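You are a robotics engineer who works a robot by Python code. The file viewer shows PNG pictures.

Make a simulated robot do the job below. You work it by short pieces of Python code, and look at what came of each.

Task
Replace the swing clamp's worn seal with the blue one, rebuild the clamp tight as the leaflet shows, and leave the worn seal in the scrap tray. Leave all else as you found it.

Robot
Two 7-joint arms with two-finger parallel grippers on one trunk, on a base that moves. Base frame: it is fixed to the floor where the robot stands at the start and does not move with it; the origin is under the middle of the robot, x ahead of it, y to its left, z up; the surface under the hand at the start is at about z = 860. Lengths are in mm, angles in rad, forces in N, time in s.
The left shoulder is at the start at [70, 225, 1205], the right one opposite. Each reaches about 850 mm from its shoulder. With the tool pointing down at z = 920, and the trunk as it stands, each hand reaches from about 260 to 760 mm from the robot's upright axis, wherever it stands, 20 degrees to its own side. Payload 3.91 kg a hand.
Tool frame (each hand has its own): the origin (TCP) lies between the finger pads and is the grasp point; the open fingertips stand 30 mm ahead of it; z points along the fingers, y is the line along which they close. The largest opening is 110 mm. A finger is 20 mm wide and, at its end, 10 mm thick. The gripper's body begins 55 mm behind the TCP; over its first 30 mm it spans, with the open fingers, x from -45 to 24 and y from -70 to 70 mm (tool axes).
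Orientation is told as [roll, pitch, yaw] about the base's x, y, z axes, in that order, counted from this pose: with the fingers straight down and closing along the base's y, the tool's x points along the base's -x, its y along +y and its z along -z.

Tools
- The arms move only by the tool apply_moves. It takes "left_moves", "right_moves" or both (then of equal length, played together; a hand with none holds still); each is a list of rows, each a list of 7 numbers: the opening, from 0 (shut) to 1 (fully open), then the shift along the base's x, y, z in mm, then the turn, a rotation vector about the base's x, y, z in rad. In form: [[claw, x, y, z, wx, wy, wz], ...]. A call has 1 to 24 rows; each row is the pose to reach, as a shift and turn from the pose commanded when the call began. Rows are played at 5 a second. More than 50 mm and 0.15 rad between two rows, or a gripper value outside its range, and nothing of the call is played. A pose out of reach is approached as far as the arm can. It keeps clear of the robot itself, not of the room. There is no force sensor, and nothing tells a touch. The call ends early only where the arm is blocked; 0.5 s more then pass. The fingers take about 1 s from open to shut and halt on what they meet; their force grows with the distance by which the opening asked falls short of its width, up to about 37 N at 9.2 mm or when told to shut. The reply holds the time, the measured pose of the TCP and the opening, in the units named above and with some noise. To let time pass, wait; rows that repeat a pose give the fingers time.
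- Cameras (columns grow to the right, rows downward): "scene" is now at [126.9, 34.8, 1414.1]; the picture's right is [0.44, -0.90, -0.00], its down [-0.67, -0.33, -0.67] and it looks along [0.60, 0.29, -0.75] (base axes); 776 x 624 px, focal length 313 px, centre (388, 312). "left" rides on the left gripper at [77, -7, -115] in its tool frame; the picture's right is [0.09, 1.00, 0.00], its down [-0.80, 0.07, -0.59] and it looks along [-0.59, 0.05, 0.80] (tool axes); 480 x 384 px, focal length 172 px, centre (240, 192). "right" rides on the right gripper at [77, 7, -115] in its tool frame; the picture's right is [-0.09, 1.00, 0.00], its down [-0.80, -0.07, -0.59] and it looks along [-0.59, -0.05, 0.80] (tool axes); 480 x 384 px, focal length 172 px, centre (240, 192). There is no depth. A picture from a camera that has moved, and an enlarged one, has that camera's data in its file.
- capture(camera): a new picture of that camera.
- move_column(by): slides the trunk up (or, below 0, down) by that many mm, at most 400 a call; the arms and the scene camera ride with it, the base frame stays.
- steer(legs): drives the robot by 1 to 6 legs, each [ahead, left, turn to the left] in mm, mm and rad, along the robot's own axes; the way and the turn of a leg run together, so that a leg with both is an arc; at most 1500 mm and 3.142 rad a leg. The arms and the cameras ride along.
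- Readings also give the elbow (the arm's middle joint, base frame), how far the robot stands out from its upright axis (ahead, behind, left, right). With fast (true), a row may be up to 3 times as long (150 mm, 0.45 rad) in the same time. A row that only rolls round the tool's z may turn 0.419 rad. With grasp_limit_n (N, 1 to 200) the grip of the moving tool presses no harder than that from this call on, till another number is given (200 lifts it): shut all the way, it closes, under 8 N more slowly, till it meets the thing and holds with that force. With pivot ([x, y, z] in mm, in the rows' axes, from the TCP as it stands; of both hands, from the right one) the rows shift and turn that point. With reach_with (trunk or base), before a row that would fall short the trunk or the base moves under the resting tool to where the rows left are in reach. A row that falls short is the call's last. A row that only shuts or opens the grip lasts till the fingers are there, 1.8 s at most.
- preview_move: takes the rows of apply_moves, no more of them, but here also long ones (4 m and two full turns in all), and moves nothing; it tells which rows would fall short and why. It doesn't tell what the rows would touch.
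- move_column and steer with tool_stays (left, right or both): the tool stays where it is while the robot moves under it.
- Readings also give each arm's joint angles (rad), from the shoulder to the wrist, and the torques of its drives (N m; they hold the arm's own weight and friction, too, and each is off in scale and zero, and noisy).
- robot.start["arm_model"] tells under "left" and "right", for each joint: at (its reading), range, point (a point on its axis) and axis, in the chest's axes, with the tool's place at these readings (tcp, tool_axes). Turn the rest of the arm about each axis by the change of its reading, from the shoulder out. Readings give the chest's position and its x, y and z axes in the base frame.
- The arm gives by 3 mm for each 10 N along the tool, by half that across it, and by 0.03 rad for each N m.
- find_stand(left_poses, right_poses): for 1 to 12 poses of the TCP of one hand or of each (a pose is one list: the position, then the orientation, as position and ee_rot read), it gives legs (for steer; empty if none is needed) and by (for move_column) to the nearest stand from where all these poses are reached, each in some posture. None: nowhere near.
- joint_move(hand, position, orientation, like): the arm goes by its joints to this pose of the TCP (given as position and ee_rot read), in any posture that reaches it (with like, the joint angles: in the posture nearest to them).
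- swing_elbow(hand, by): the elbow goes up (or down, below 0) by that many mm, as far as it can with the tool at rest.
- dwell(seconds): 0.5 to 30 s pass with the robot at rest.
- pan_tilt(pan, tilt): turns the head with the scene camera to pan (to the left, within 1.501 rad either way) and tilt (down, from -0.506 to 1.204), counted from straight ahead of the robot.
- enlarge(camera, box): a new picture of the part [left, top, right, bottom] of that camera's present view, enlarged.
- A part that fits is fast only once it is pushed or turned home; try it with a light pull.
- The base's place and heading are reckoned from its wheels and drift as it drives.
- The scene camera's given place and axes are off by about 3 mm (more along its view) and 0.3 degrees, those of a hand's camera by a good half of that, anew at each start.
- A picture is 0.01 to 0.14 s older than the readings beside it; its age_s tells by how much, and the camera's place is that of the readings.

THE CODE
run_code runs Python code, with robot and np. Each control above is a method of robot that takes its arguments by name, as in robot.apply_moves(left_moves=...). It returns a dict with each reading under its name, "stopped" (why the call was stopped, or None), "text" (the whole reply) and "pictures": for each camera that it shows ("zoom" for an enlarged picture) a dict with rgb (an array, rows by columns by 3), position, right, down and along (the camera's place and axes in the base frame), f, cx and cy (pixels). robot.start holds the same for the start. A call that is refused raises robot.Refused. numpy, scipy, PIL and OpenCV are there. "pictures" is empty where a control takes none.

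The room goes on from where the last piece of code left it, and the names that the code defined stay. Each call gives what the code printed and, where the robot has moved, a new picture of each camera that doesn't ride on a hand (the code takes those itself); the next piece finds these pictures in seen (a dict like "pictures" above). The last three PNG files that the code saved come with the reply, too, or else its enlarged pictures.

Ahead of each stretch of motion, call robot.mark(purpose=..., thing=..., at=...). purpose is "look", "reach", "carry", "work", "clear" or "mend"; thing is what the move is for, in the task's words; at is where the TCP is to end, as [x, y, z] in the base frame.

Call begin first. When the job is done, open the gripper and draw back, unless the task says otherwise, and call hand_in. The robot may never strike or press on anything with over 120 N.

Request:
begin()

```text
The code runs in /workdir/runs/start0.
t: 0.0
left_position: [571.5, 287.1, 1134.1]
left_ee_rot: [-0.003, -0.001, -0.001]
left_gripper_width: 110.0
left_joint angles: [2.354, 0.469, -2.395, 1.227, -1.461, 0.766, 2.08]
left_joint torques: [17.01, -3.21, 5.26, -5.93, 0.02, -0.01, 0.0]
left_elbow: [275.2, 345.3, 1390.7]
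right_position: [469.5, -214.9, 1129.4]
right_ee_rot: [0.001, 0.0, 0.001]
right_gripper_width: 109.9
right_joint angles: [-0.541, 2.552, 0.787, 1.812, -1.297, 0.752, 2.562]
right_joint torques: [12.84, 1.63, 6.2, -4.65, -0.12, -0.14, -0.24]
right_elbow: [214.1, -378.0, 1416.8]
trunk travel left (down, up): [-700.0, 240.0]
robot x, y, heading: [-2.1, -0.3, 0.001]
stands out: [621.0, 265.0, 429.0, 459.0]
chest position: [5.4, 0.2, 1204.2]
chest axes: [[1.0, 0.0, -0.0043], [0.0, 1.0, -0.0001], [0.0043, 0.0001, 1.0]]
head pan, tilt: [0.454, 0.838]
at 0 s; pictures: scene
```

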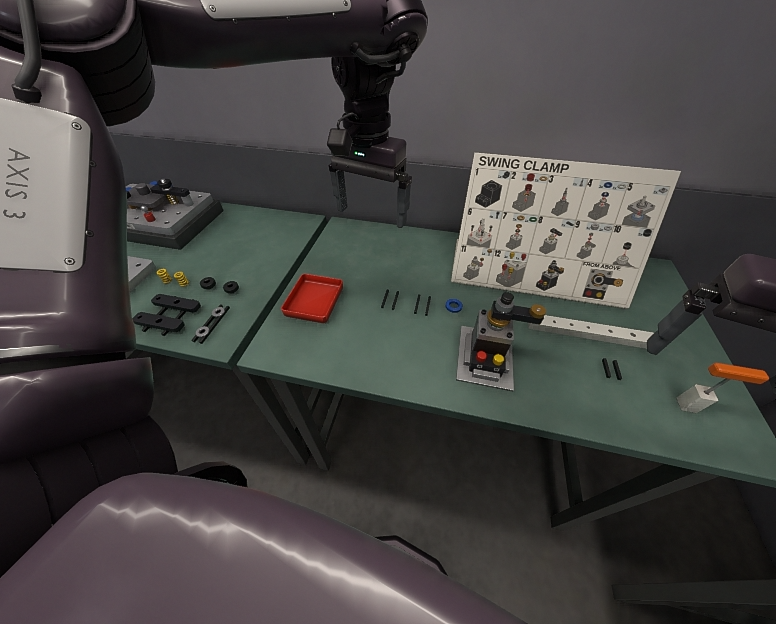

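```python
from PIL import Image
print(robot.start.keys())
def save(p,name,scale=1):
    im=Image.fromarray(p['rgb'])
    if scale!=1: im=im.resize((int(im.width*scale),int(im.height*scale)),Image.LANCZOS)
    im.save(name)
def zoom(cam,box,name):
    r=robot.enlarge(camera=cam,box=box)
    p=r['pictures']['zoom']; save(p,name); return p
z1=zoom('scene',[445,140,690,320],'z1.png')
z2=zoom('scene',[435,275,575,400],'z2.png')
print(z1['rgb'].shape, {k:v for k,v in z1.items() if k!='rgb'})
print(robot.start['arm_model'])
```

```text
dict_keys(['stopped', 'text', 't', 'left_position', 'left_ee_rot', 'left_gripper_width', 'left_joint angles', 'left_joint torques', 'left_elbow', 'right_position', 'right_ee_rot', 'right_gripper_width', 'right_joint angles', 'right_joint torques', 'right_elbow', 'trunk travel left (down, up)', 'robot x, y, heading', 'stands out', 'chest position', 'chest axes', 'head pan, tilt', 'pictures', 'arm_model'])
(624, 776, 3) {'position': array([ 126.9,   34.8, 1414.1]), 'right': array([ 0.4389, -0.8986, -0.0018]), 'down': array([-0.671 , -0.3264, -0.6657]), 'along': array([ 0.5976,  0.2934, -0.7462]), 'f': 991.2, 'cx': -180.5, 'cy': 571.7, 'age_s': 0.026}
{'left': {'at': [2.3541, 0.46932, -2.39389, 1.22749, -1.46154, 0.76603, 2.08026], 'range': [[-1.15192, 2.96706], [-0.40143, 2.56563], [-2.56563, 2.56563], [0.03491, 2.51327], [-1.46608, 1.46608], [-2.00713, 2.00713], [-3.00197, 3.00197]], 'point': [[64.8, 154.9, 0.5], [64.8, 224.9, 0.5], [121.4, 265.6, 57.4], [268.3, 348.4, 184.2], [533.2, 241.6, 178.4], [559.1, 287.0, 124.5], [559.7, 286.9, 69.5]], 'axis': [[0.0, -1.0, -0.0001], [-0.7087, -0.0001, 0.7055], [-0.6292, -0.4523, -0.6321], [0.248, 0.654, -0.7147], [-0.3445, -0.63, -0.696], [-0.873, 0.4877, -0.0093], [-0.0099, 0.0013, 0.9999]], 'slides': [False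, False, False, False, False, False, False], 'tcp': [561.0, 286.7, -65.5], 'tool_axes': [[-1.0, -0.0001, -0.0099], [-0.0001, 1.0, -0.0013], [0.0099, -0.0013, -0.9999]]}, 'right': {'at': [-0.54192, 2.55097, 0.78802, 1.81252, -1.29713, 0.75136, 2.56267], 'range': [[-1.15192, 2.96706], [-0.40143, 2.56563], [-2.56563, 2.56563], [0.03491, 2.51327], [-1.46608, 1.46608], [-2.00713, 2.00713], [-3.00197, 3.00197]], 'point': [[64.8, -155.1, 0.5], [64.8, -225.1, 0.5], [103.1, -275.3, 64.7], [208.5, -380.4, 214.0], [415.2, -187.5, 173.0], [458.5, -215.5, 118.6], [459.0, -215.5, 63.6]], 'axis': [[0.0, -1.0, -0.0001], [-0.8589, -0.0001, 0.5121], [0.4253, -0.5569, 0.7134], [-0.4078, 0.5857, 0.7004], [0.6063, -0.3998, 0.6874], [0.547, 0.8371, 0.0044], [0.0078, 0.0001, -1.0]], 'slides': [False, False, False, False, False, False, False], 'tcp': [460.0, -215.5, -71.4], 'tool_axes': [[-1.0, -0.0002, -0.0078], [-0.0002, 1.0, 0.0001], [0.0078, 0.0001, -1.0]]}}
at 0 s; pictures: z1.png, z2.png
```

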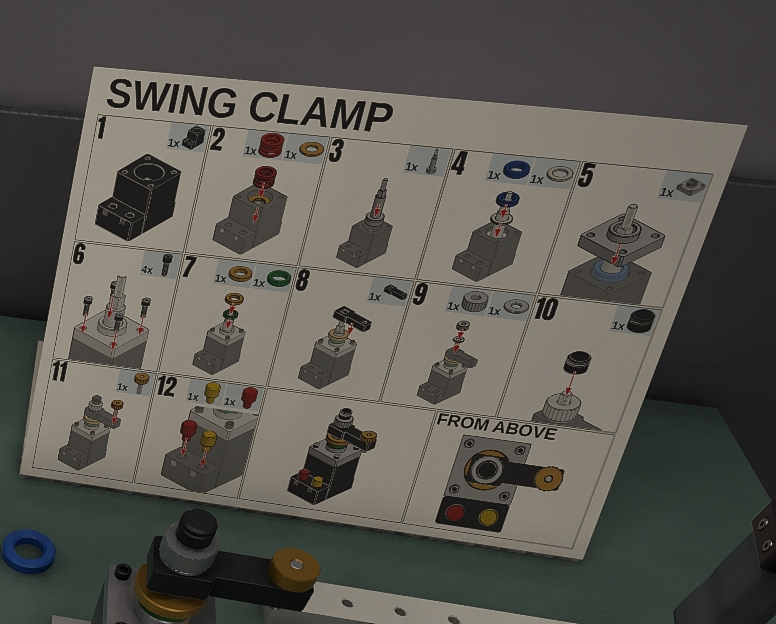

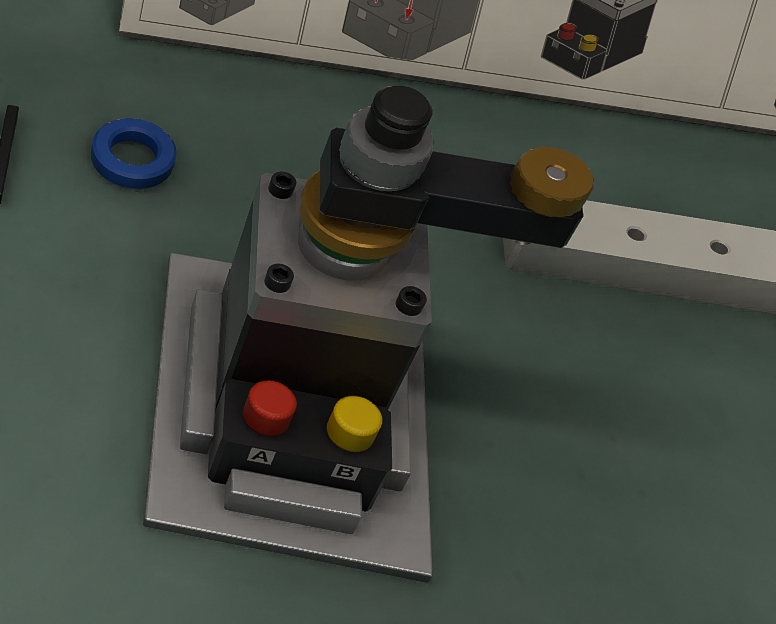

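```python
z=zoom('scene',[468,170,578,258],'z1.png')
z=zoom('scene',[570,175,680,263],'z2.png')
z=zoom('scene',[450,212,560,300],'z3.png')
```

```text
at 0 s; pictures: z1.png, z2.png, z3.png
```

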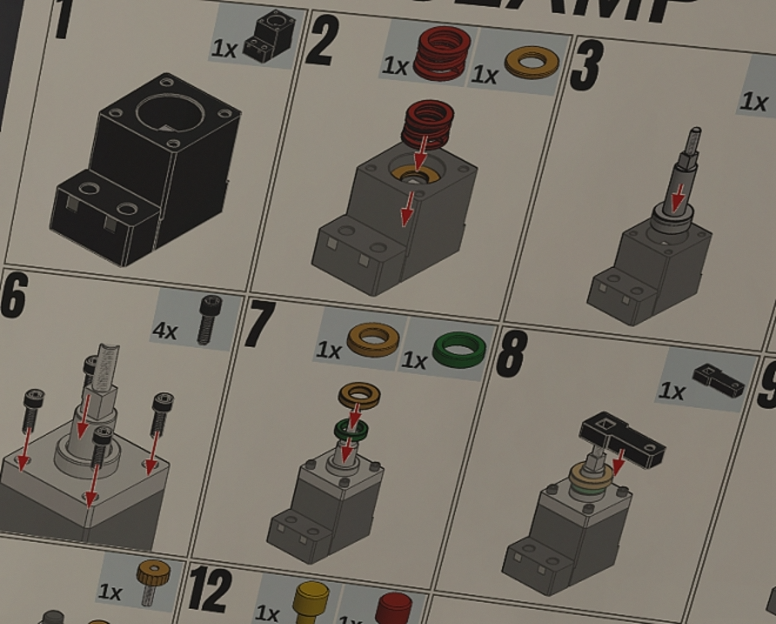

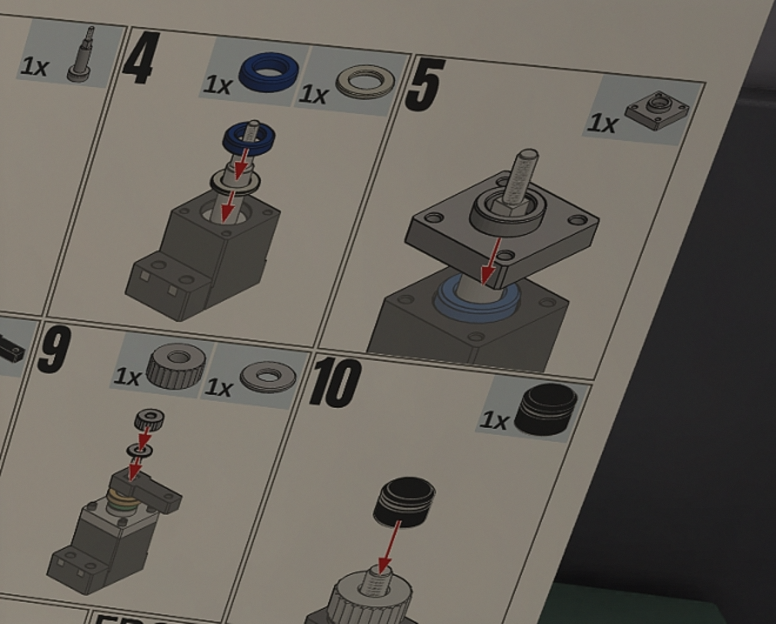

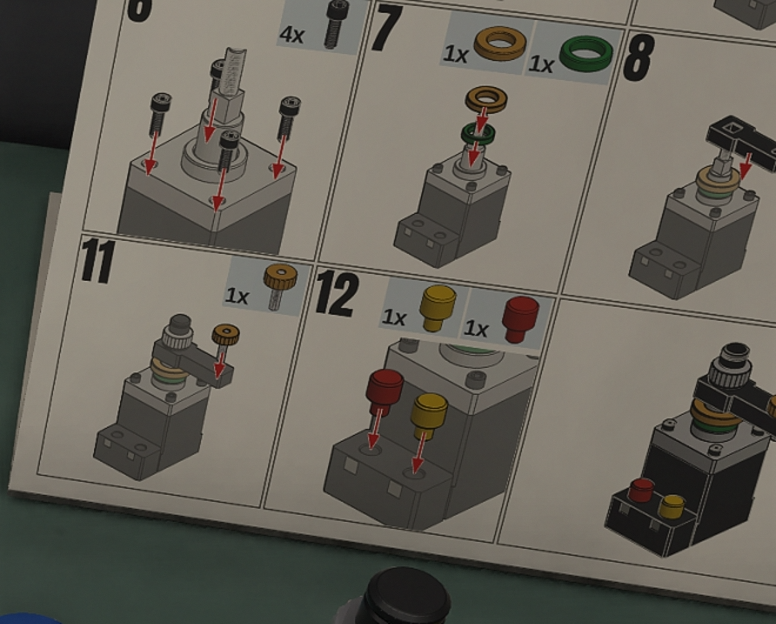

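```python
z=zoom('scene',[550,220,660,308],'z1.png')
z=zoom('scene',[530,290,776,440],'z2.png')
z=zoom('scene',[270,240,480,380],'z3.png')
```

```text
at 0 s; pictures: z1.png, z2.png, z3.png
```

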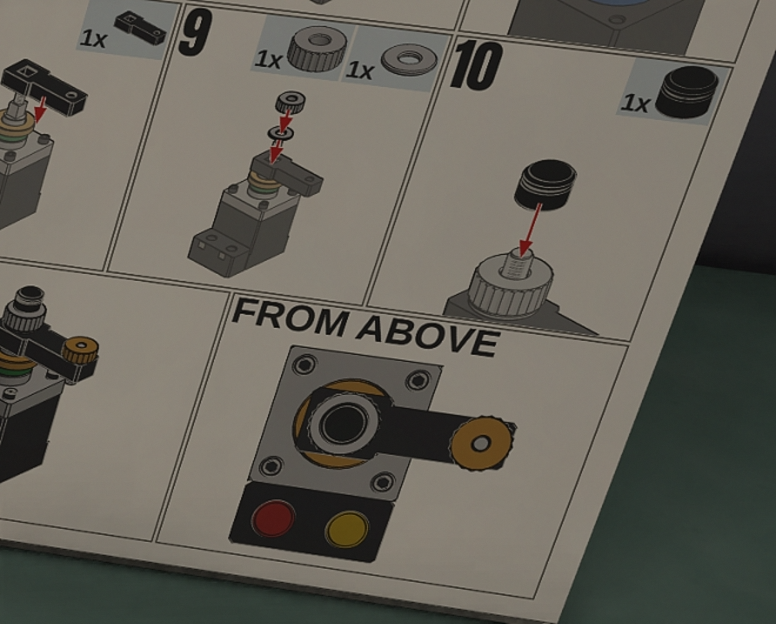

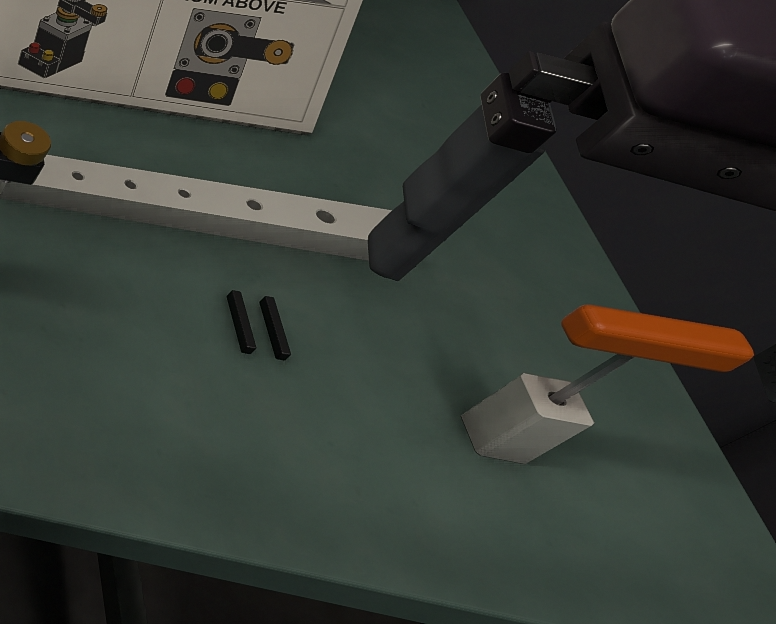

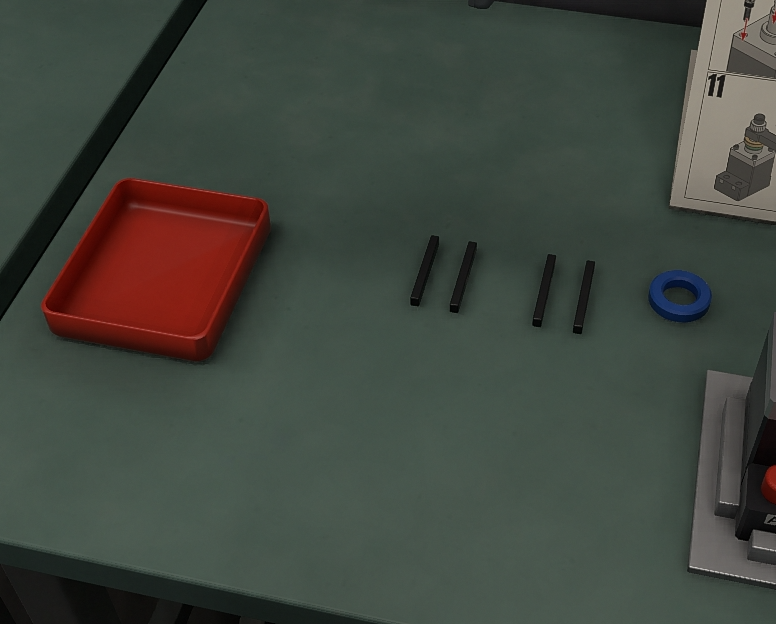

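```python
L0=robot.capture(camera='left')['pictures']['left']; R0=robot.capture(camera='right')['pictures']['right']; S0=robot.capture(camera='scene')['pictures']['scene']
save(L0,'l.png',2); save(R0,'r.png',2); save(S0,'s.png',2)
for p in (L0,R0,S0): print({k:v for k,v in p.items() if k!='rgb'})
```

```text
{'position': array([ 494. ,  279.7, 1247.8]), 'right': array([-0.0874,  0.9962, -0.0018]), 'down': array([0.7998, 0.0712, 0.5961]), 'along': array([ 0.5939,  0.0506, -0.8029]), 'f': 171.7, 'cx': 240.0, 'cy': 192.0, 'age_s': 0.039}
{'position': array([ 394.4, -209.1, 1244.2]), 'right': array([8.770e-02, 9.961e-01, 1.000e-04]), 'down': array([ 0.8015, -0.0706,  0.5938]), 'along': array([ 0.5915, -0.0519, -0.8046]), 'f': 171.7, 'cx': 240.0, 'cy': 192.0, 'age_s': 0.03}
{'position': array([ 126.9,   34.8, 1414.1]), 'right': array([ 0.4389, -0.8986, -0.0018]), 'down': array([-0.671 , -0.3264, -0.6657]), 'along': array([ 0.5976,  0.2934, -0.7462]), 'f': 312.9, 'cx': 388.0, 'cy': 312.0, 'age_s': 0.026}
at 0 s; pictures: l.png, r.png, s.png
```

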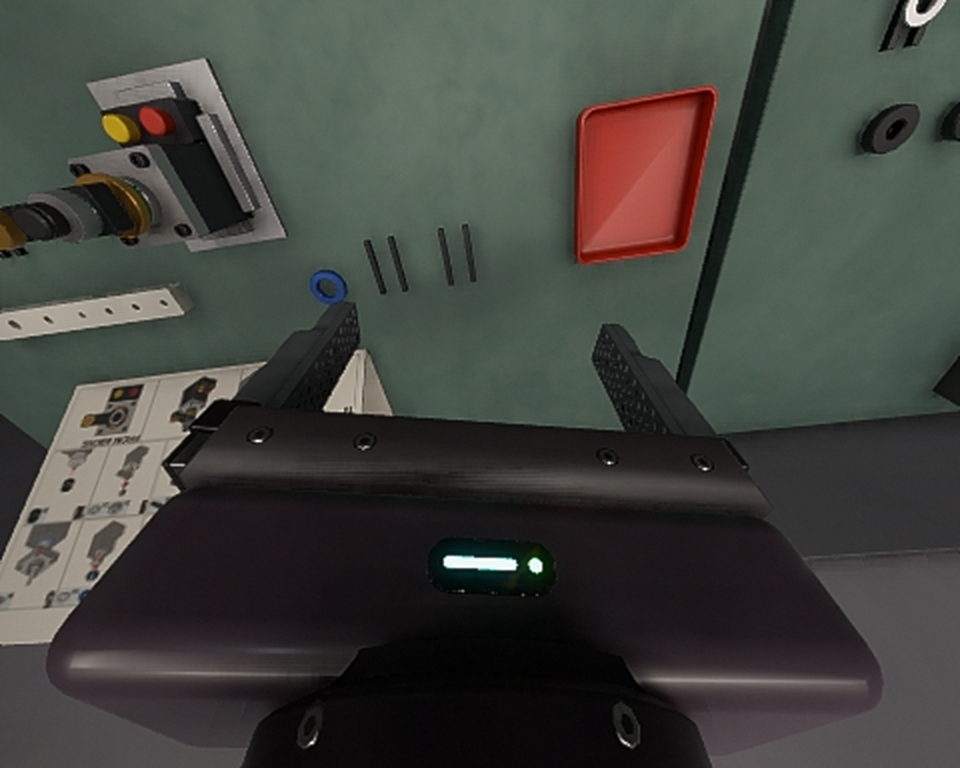

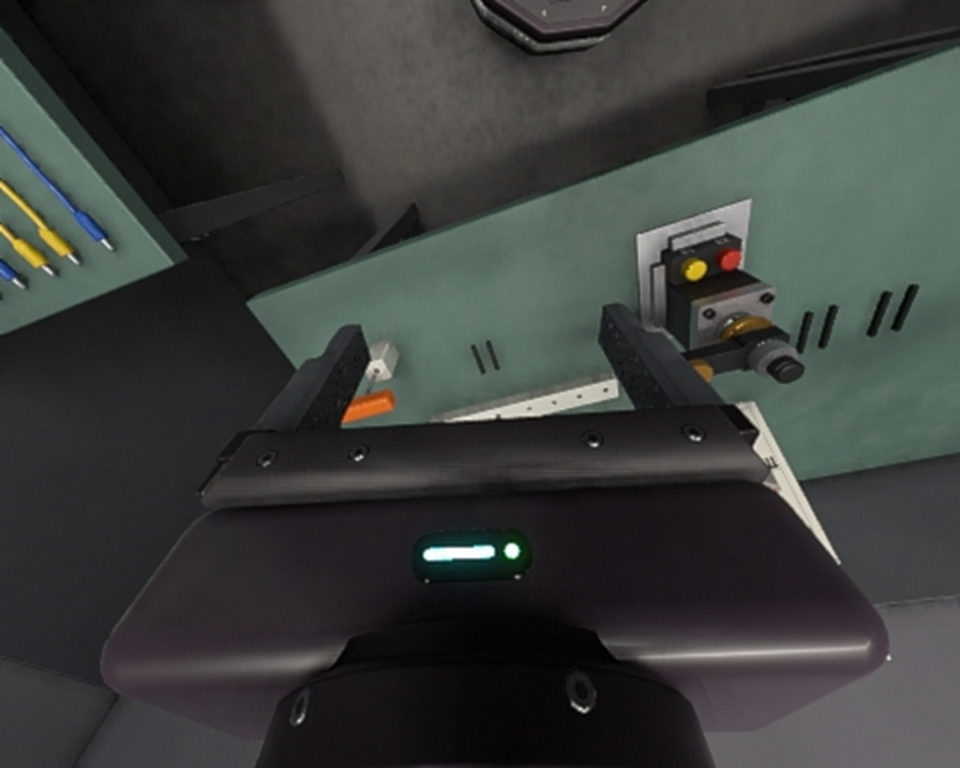

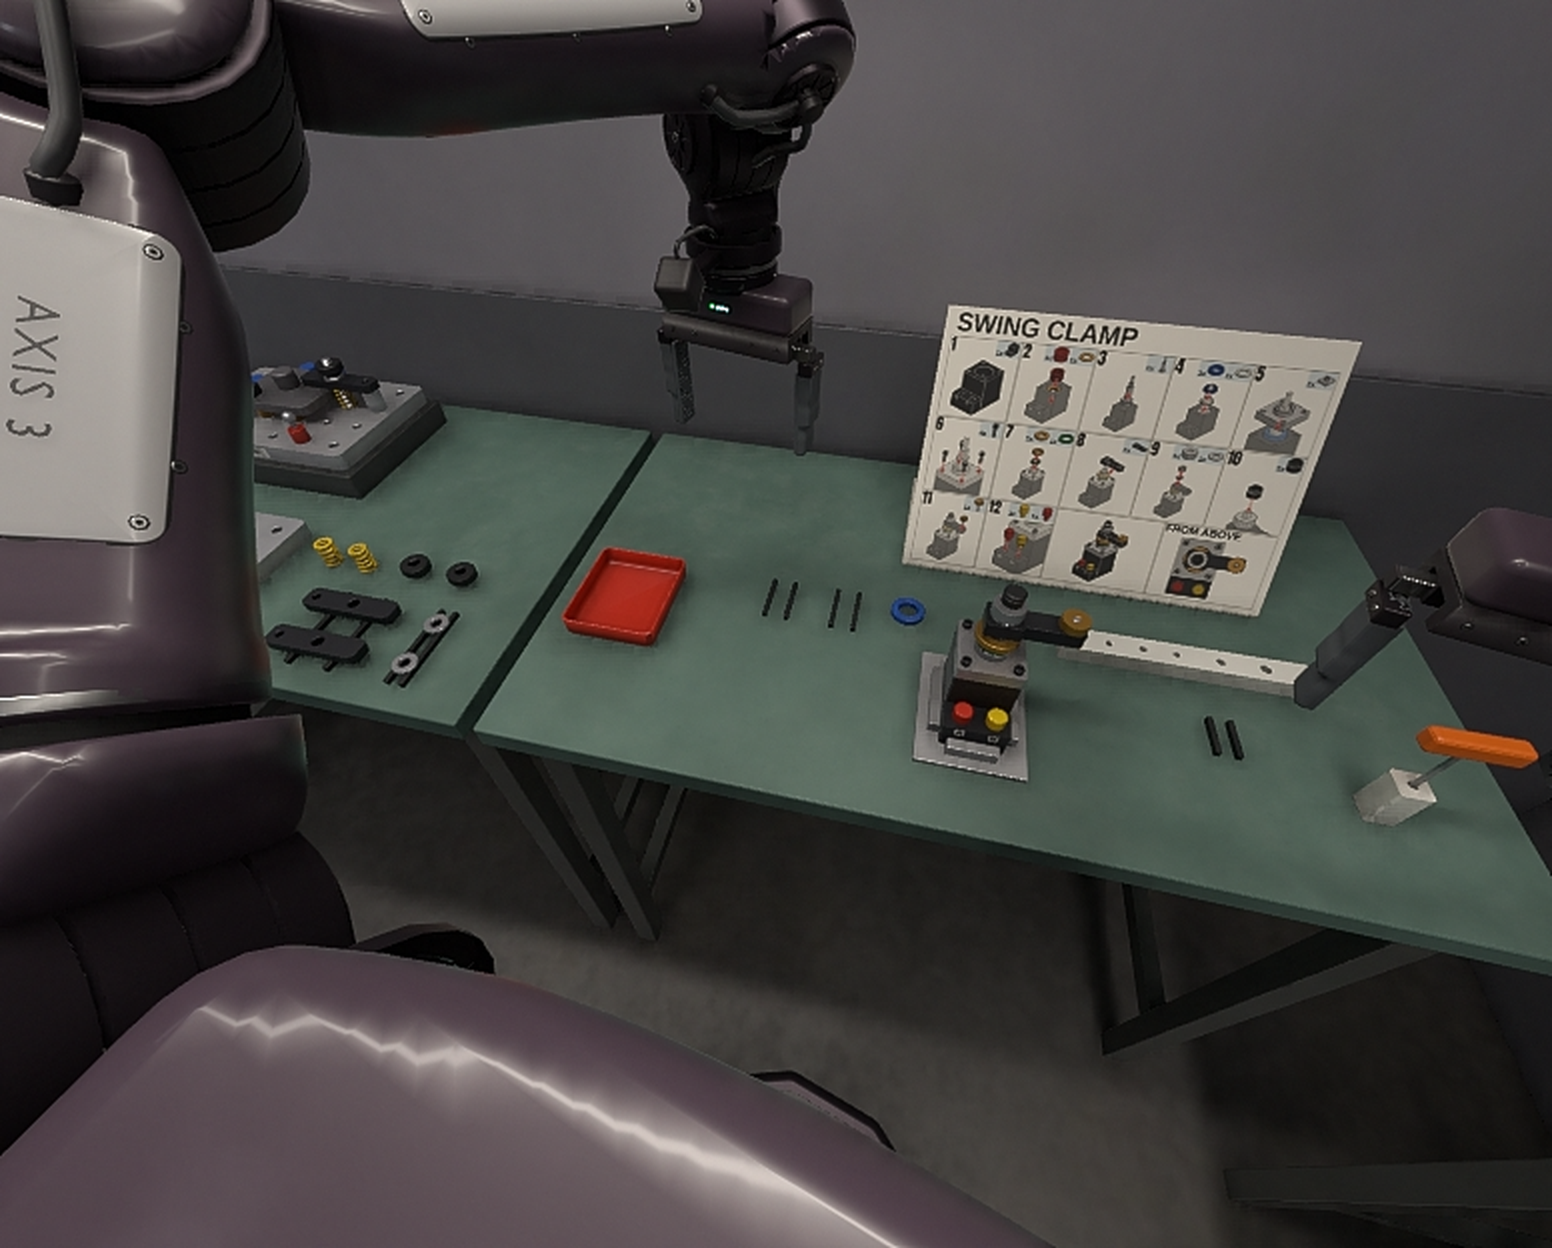

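```python
def ray(p,u,v):
    d=p['along']+p['right']*(u-p['cx'])/p['f']+p['down']*(v-p['cy'])/p['f']
    return np.array(p['position'],float), d/np.linalg.norm(d)
def proj(p,X):
    d=np.asarray(X,float)-p['position']
    z=d@p['along']
    return np.stack([p['cx']+p['f']*(d@p['right'])/z, p['cy']+p['f']*(d@p['down'])/z],-1)
def onz(p,u,v,z):
    o,d=ray(p,u,v); return o+d*(z-o[2])/d[2]
def tri(obs):
    A=np.zeros((3,3));b=np.zeros(3)
    for p,u,v in obs:
        o,d=ray(p,u,v); M=np.eye(3)-np.outer(d,d); A+=M; b+=M@o
    X=np.linalg.solve(A,b)
    res=[]
    for p,u,v in obs:
        o,d=ray(p,u,v); res.append(np.linalg.norm(np.cross(X-o,d)))
    return X.round(1),np.round(res,2)
np.set_printoptions(suppress=True,precision=2,linewidth=160)
zl=zoom('left',[0,20,150,140],'z1.png')
zr=zoom('right',[305,92,430,200],'z2.png')
zs=zoom('scene',[442,284,572,394],'z3.png')
for p in (zl,zr,zs): print(p['rgb'].shape,p['f'],p['cx'],p['cy'])
```

```text
(384, 480, 3) 549.3 768.0 550.4
(384, 480, 3) 610.4 -213.3 355.6
(624, 776, 3) 1775.3 -287.1 158.8
at 0 s; pictures: z1.png, z2.png, z3.png
```

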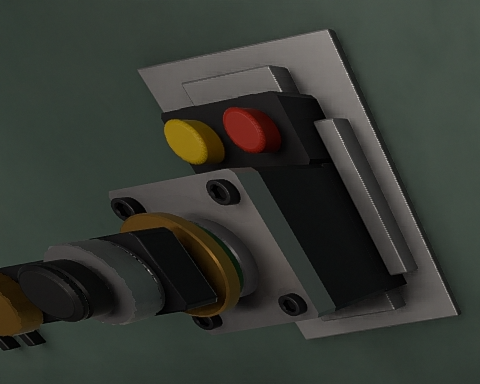

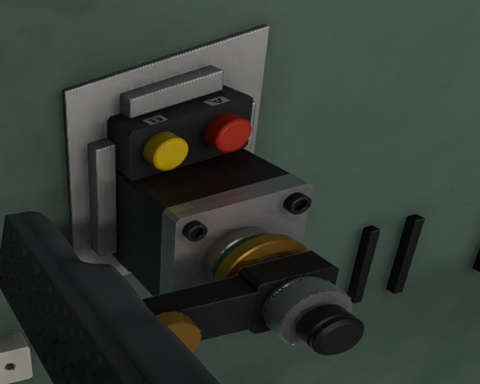

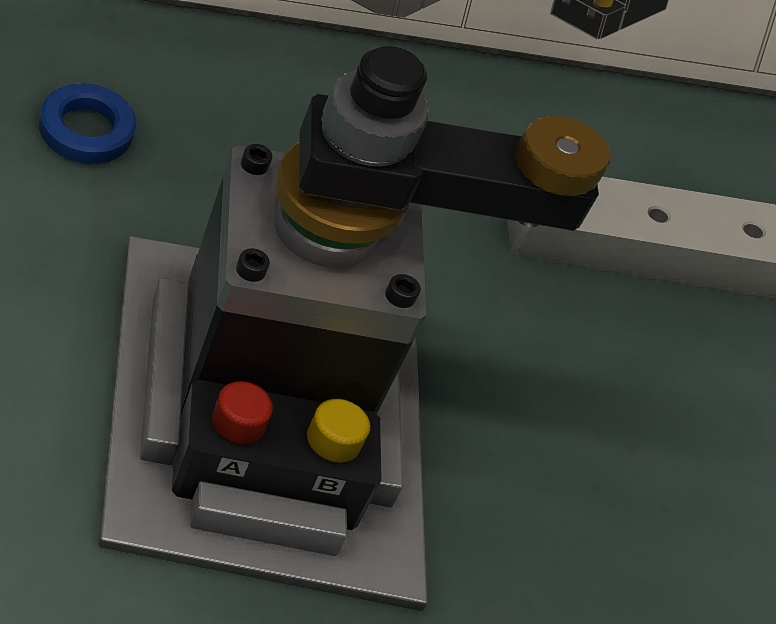

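```python
F={
'cap':[(zl,48,292),(zr,337,334),(zs,393,68)],
'red':[(zl,245,130),(zr,232,135),(zs,244,404)],
'yel':[(zl,186,141),(zr,168,153),(zs,340,423)],
'scrNL':[(zl,219,191),(zr,298,203),(zs,253,261)],
'scrNR':[(zl,124,208),(zr,196,231),(zs,403,286)],
'scrFL':[(zl,290,305),(zs,256,155)],
'plateNL':[(zl,329,29),(zr,268,26),(zs,100,540)],
'plateNR':[(zl,138,69),(zr,64,90),(zs,426,602)],
'plateFL':[(zl,457,315),(zs,130,238)],
}
for k,o in F.items(): print(k,*tri(o))
print('seal',tri([(S0,454,305),(L0,164.3,143)]))
print('knob', onz(zs,567,145,1010))
for nm,(u,v) in dict(tray=(312,298),rail1=(390,299),rail2=(423,305),rail3=(611,369),blk=(698,400),barL=(545,322),barR=(647,338),edge1=(238,365),edge2=(775,480),leafL=(452,282),leafR=(629,307)).items(): print(nm,onz(S0,u,v,860))
```

```text
cap [ 563.    15.5 1026. ] [0.83 1.14 0.79]
red [512.8  22.1 907.4] [1.26 2.33 1.27]
yel [519.9  -9.4 907. ] [1.23 2.35 1.47]
scrNL [534.2  34.9 953.5] [1.15 1.82 0.96]
scrNR [544.9 -11.6 954. ] [1.26 1.92 0.82]
scrFL [579.9  46.5 954. ] [0.23 0.23]
plateNL [468.6  51.6 863.5] [1.47 2.8  1.55]
plateNR [493.3 -55.1 864.1] [1.25 2.1  0.94]
plateFL [602.8  82.5 863.8] [0.44 0.44]
seal (array([653.3, 118.5, 866.6]), array([1.06, 1.06]))
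knob [ 570.26  -39.49 1010.  ]
tray [530.12 442.08 860.  ]
rail1 [611.39 267.08 860.  ]
rail2 [628.13 186.44 860.  ]
rail3 [ 629.6  -224.46  860.  ]
blk [ 626.8  -373.23  860.  ]
barL [701.19 -86.29 860.  ]
barR [ 751.48 -294.71  860.  ]
edge1 [303.53 466.72 860.  ]
edge2 [ 517.81 -462.88  860.  ]
leafL [736.97 149.15 860.  ]
leafR [ 838.46 -261.07  860.  ]
at 0 s; pictures: none, as the robot has not moved
```

```python
rs=[robot.capture(camera='left') for i in range(12)]
print(rs[0].keys()); print(rs[0]['text'])
for k in ['left_position','left_ee_rot','right_position','left_joint torques','left_gripper_width']:
    if k in rs[0]:
        a=np.array([r[k] for r in rs]); print(k,a.mean(0).round(4).tolist(),a.std(0).round(4).tolist())
a=np.array([r['pictures']['left']['position'] for r in rs]); print(a.mean(0),a.std(0))
a=np.array([r['pictures']['left']['along'] for r in rs]); print(a.mean(0).tolist(),a.std(0).tolist())
zl2=zoom('left',[0,70,80,134],'t.png'); save(zl2,'z1.png',2)
zr2=zoom('right',[335,135,415,199],'t.png'); save(zr2,'z2.png',2)
zs2=zoom('scene',[474,286,554,350],'t.png'); save(zs2,'z3.png',1.5)
print(zs2['f'])
```

```text
dict_keys(['stopped', 'text', 'taken', 'pictures'])
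taken
[ 494.   279.7 1247.8] [0. 0. 0.]
[0.5938999999999999, 0.050599999999999985, -0.8028999999999998] [1.1102230246251565e-16, 1.3877787807814457e-17, 1.1102230246251565e-16]
3035.6
at 0 s; pictures: z2.png, t.png, z3.png
```

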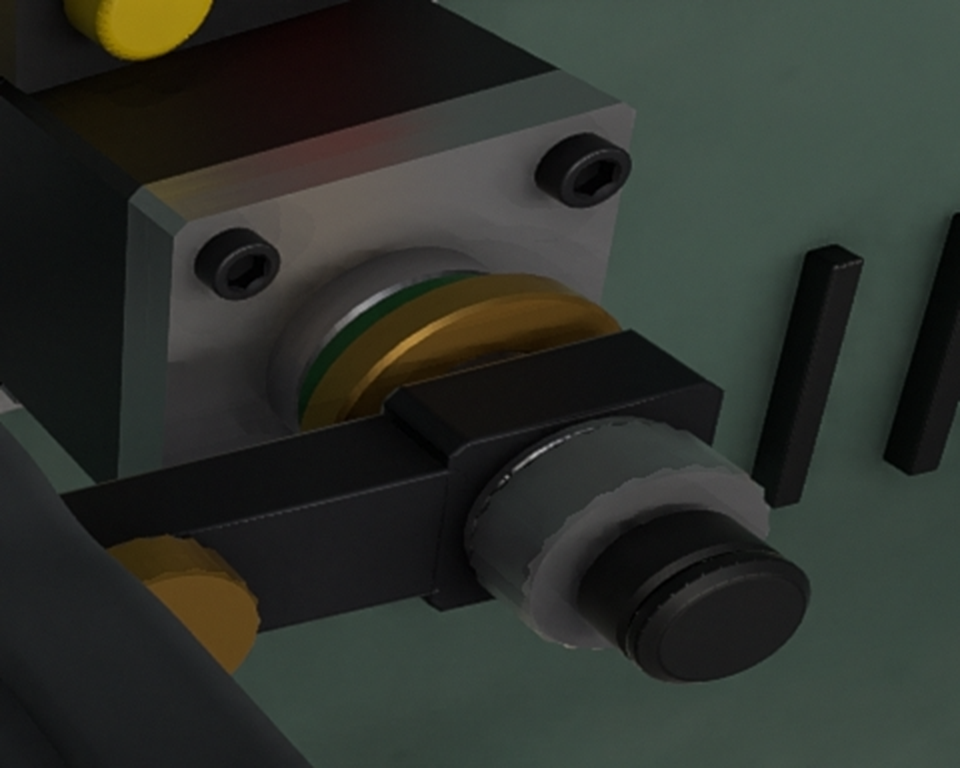

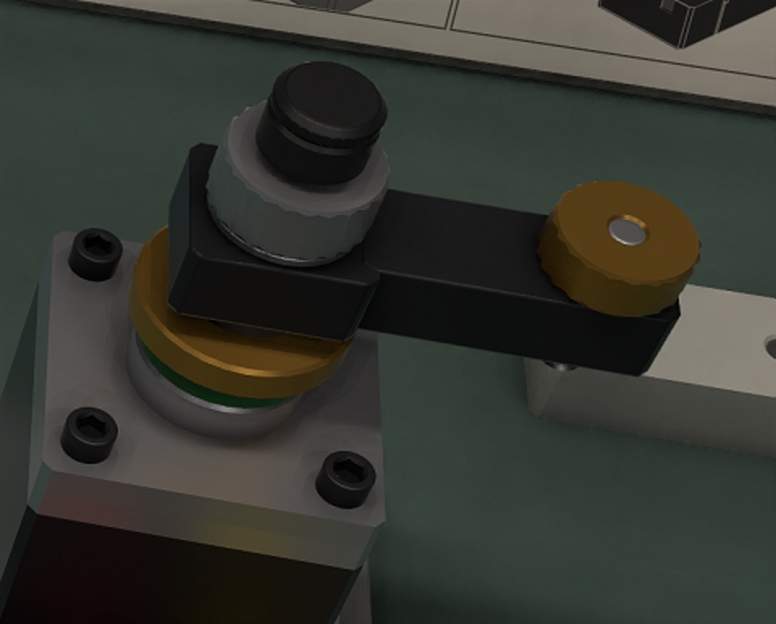

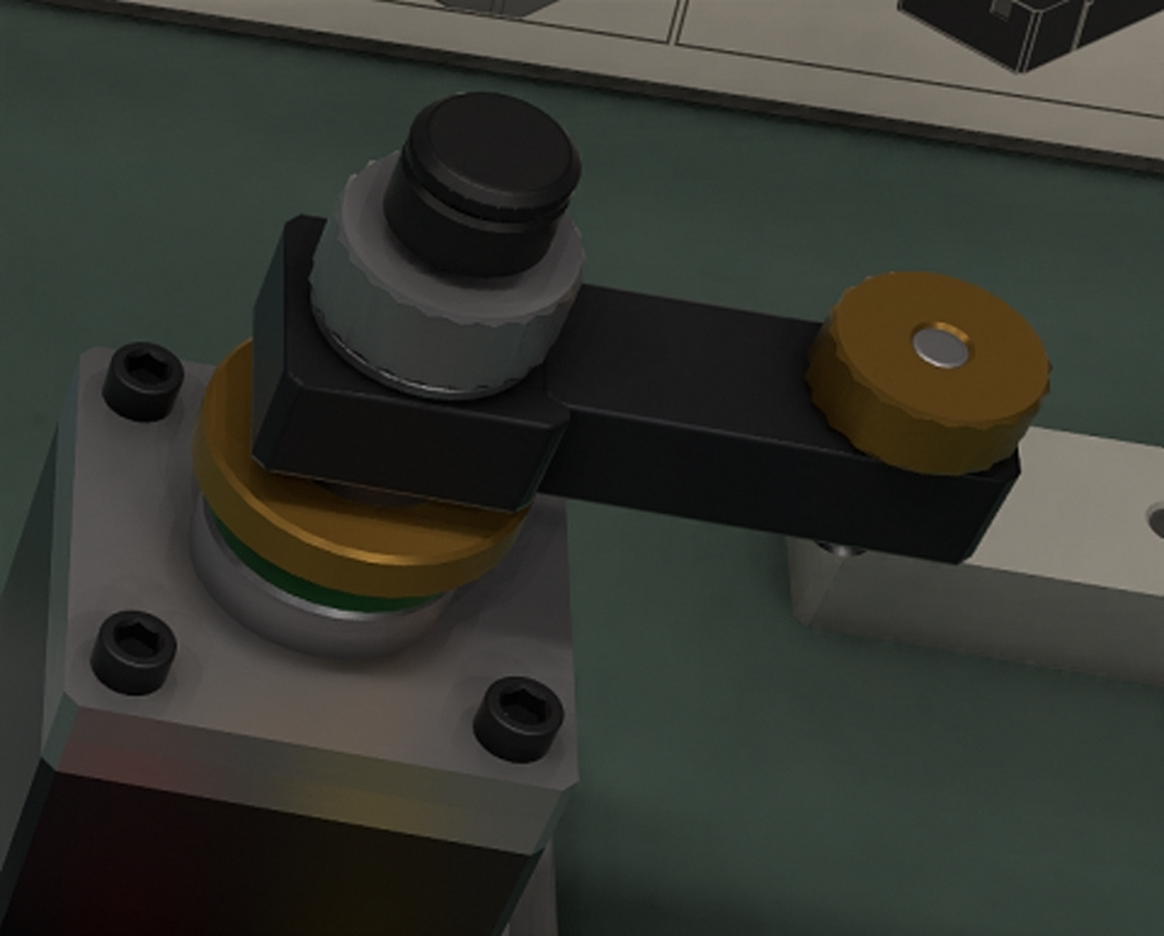

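```python
zk=zoom('scene',[670,345,776,430],'z1.png')
zb=zoom('scene',[522,285,662,395],'z2.png')
zf=zoom('scene',[315,130,440,235],'z3.png')
zkr=zoom('right',[155,155,235,219],'t1.png')
zbr=zoom('right',[210,150,320,238],'t2.png')
zbl=zoom('left',[0,115,110,203],'t3.png')
save(zk,'z1.png');save(zb,'z2.png');save(zf,'z3.png')
```

```text
at 0 s; pictures: z1.png, z2.png, z3.png
```

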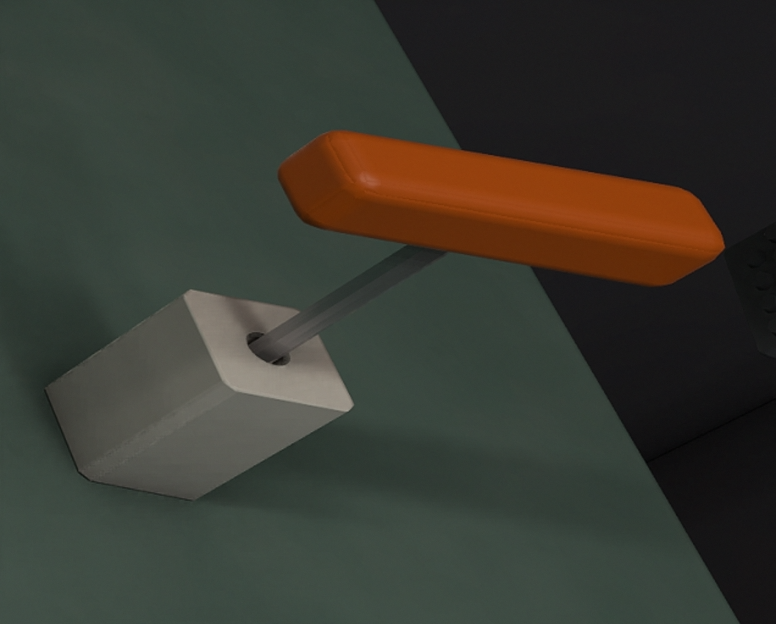

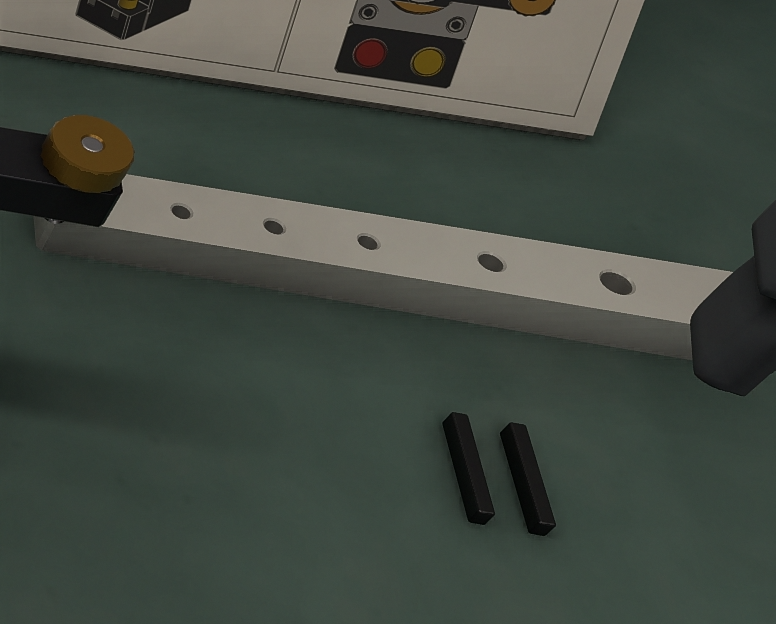

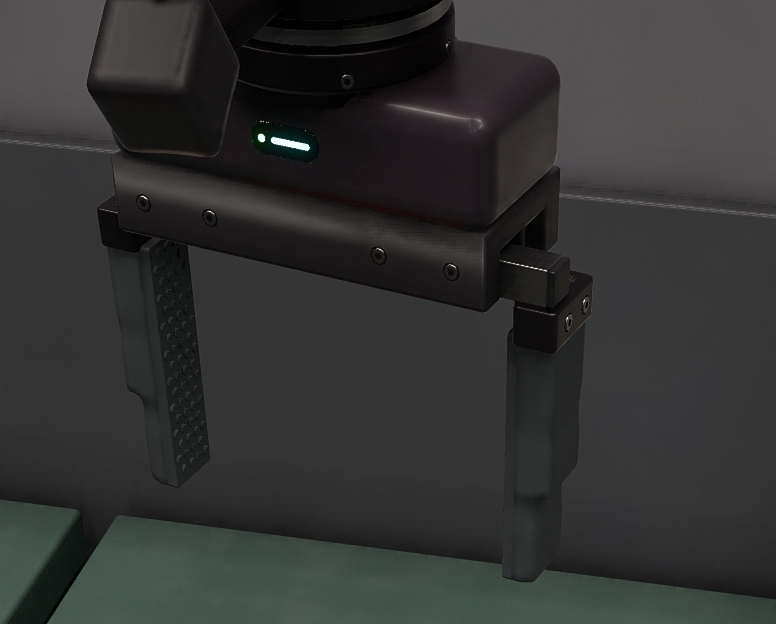

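```python
save(zkr,'z1.png',2);save(zbr,'z2.png',2);save(zbl,'z3.png',2)
```

```text
at 0 s; pictures: z1.png, z2.png, z3.png
```

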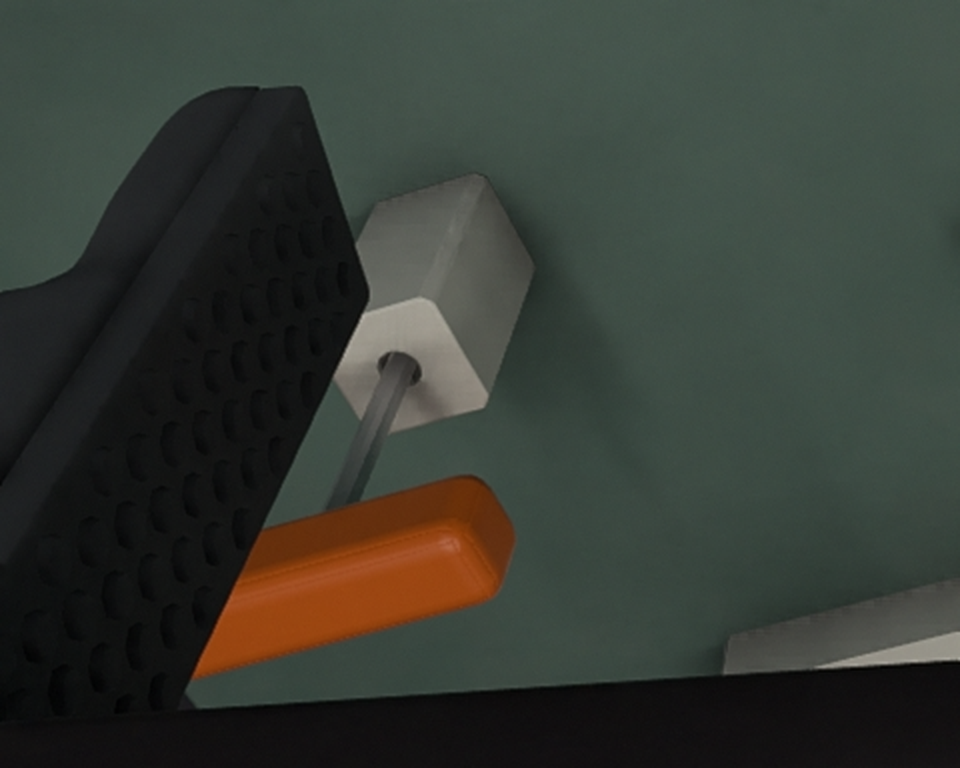

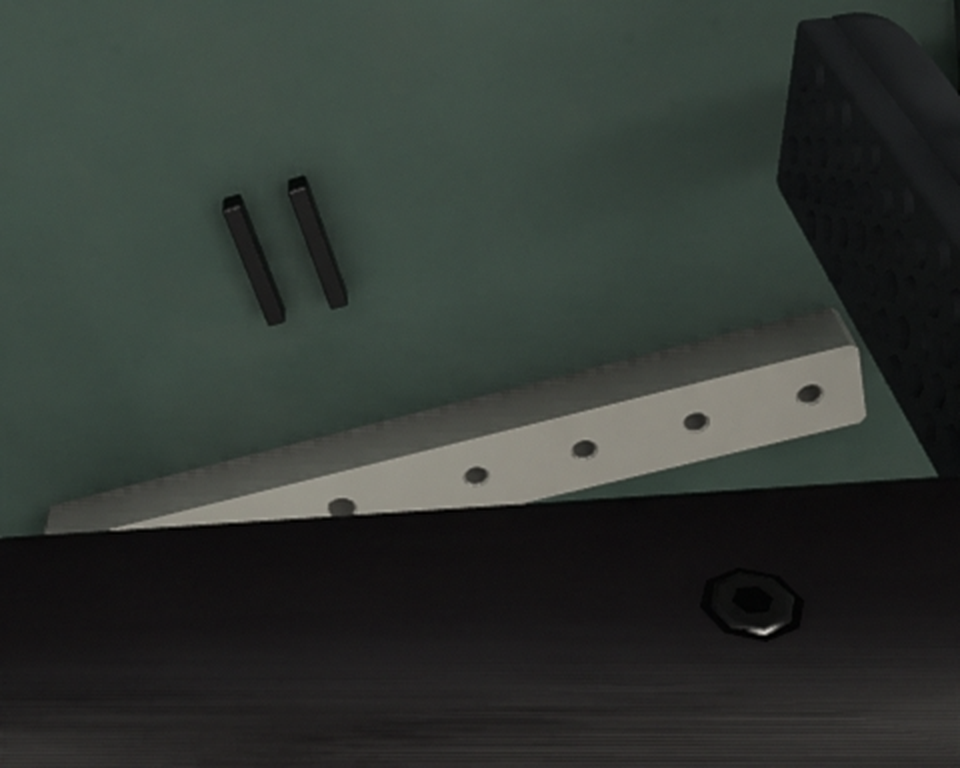

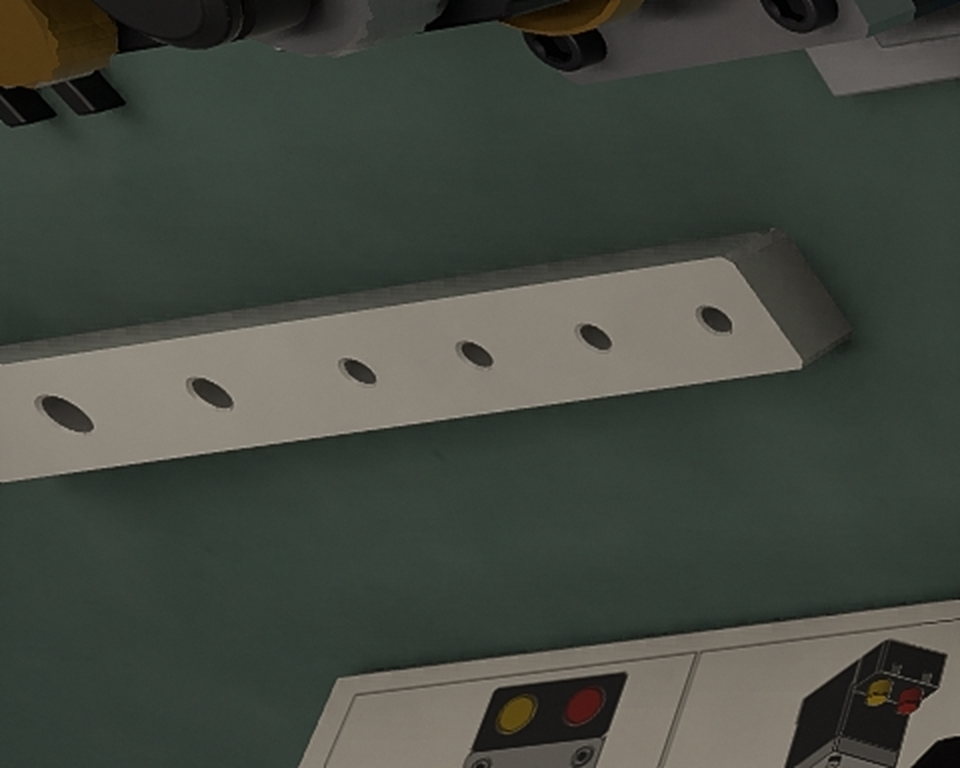

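```python
h=0.5
F2={
'h1':[(zbr,809*h,393*h),(zbl,714*h,319*h)],
'h2':[(zbr,696*h,421*h),(zbl,595*h,337*h),(zb,181,211)],
'h3':[(zbr,584*h,448*h),(zbl,475*h,354*h),(zb,274,226.5)],
'h4':[(zbr,476*h,475*h),(zbl,357*h,371*h),(zb,368,241.5)],
'h5':[(zbr,342*h,507*h),(zbl,210*h,393*h),(zb,491,262.5)],
'h6':[(zbl,65*h,414*h),(zb,617,282.5)],
'keyhole':[(zkr,400*h,369*h),(zk,269,349)],
'keycorner':[(zkr,450*h,542*h),(zk,366,181)],
'blk_bot':[(zkr,482*h,174*h),(zk,85,478)],
'rail3a_near':[(zbr,298*h,187*h),(zb,481,514)],
'rail3b_near':[(zbr,233*h,206*h),(zb,542,524)],
'rail3a_far':[(zbr,339*h,306*h),(zb,456,414)],
'rail3b_far':[(zbr,276*h,323*h),(zb,514,424)],
}
for k,o in F2.items(): print(k,*tri(o))
zrs=zoom('scene',[372,270,472,330],'z1.png')
zrl=zoom('left',[150,95,250,165],'t.png'); save(zrl,'z2.png',2)
save(zl2,'z3.png',2)
```

```text
h1 [685.3 -66.6 879.9] [1.3 1.3]
h2 [ 693.  -100.8  879.2] [1.98 0.78 1.37]
h3 [ 700.9 -135.   879.2] [2.03 0.74 1.47]
h4 [ 708.7 -168.9  879.5] [2.14 0.78 1.55]
h5 [ 718.8 -212.5  879.3] [2.2  0.55 1.94]
h6 [ 729.9 -258.7  876.9] [0.11 0.11]
keyhole [ 610.7 -353.2  906.9] [2.9 2.9]
keycorner [ 596.4 -322.   981.8] [2.56 2.56]
blk_bot [ 596.3 -344.5  855.1] [3.06 3.06]
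rail3a_near [ 609.  -218.7  862.6] [2.29 2.29]
rail3b_near [ 613.4 -238.1  863.2] [2.2 2.2]
rail3a_far [ 650.4 -209.   864.2] [2.23 2.23]
rail3b_far [ 655.3 -228.7  863.9] [2.21 2.21]
at 0 s; pictures: t.png, z2.png, z3.png
```

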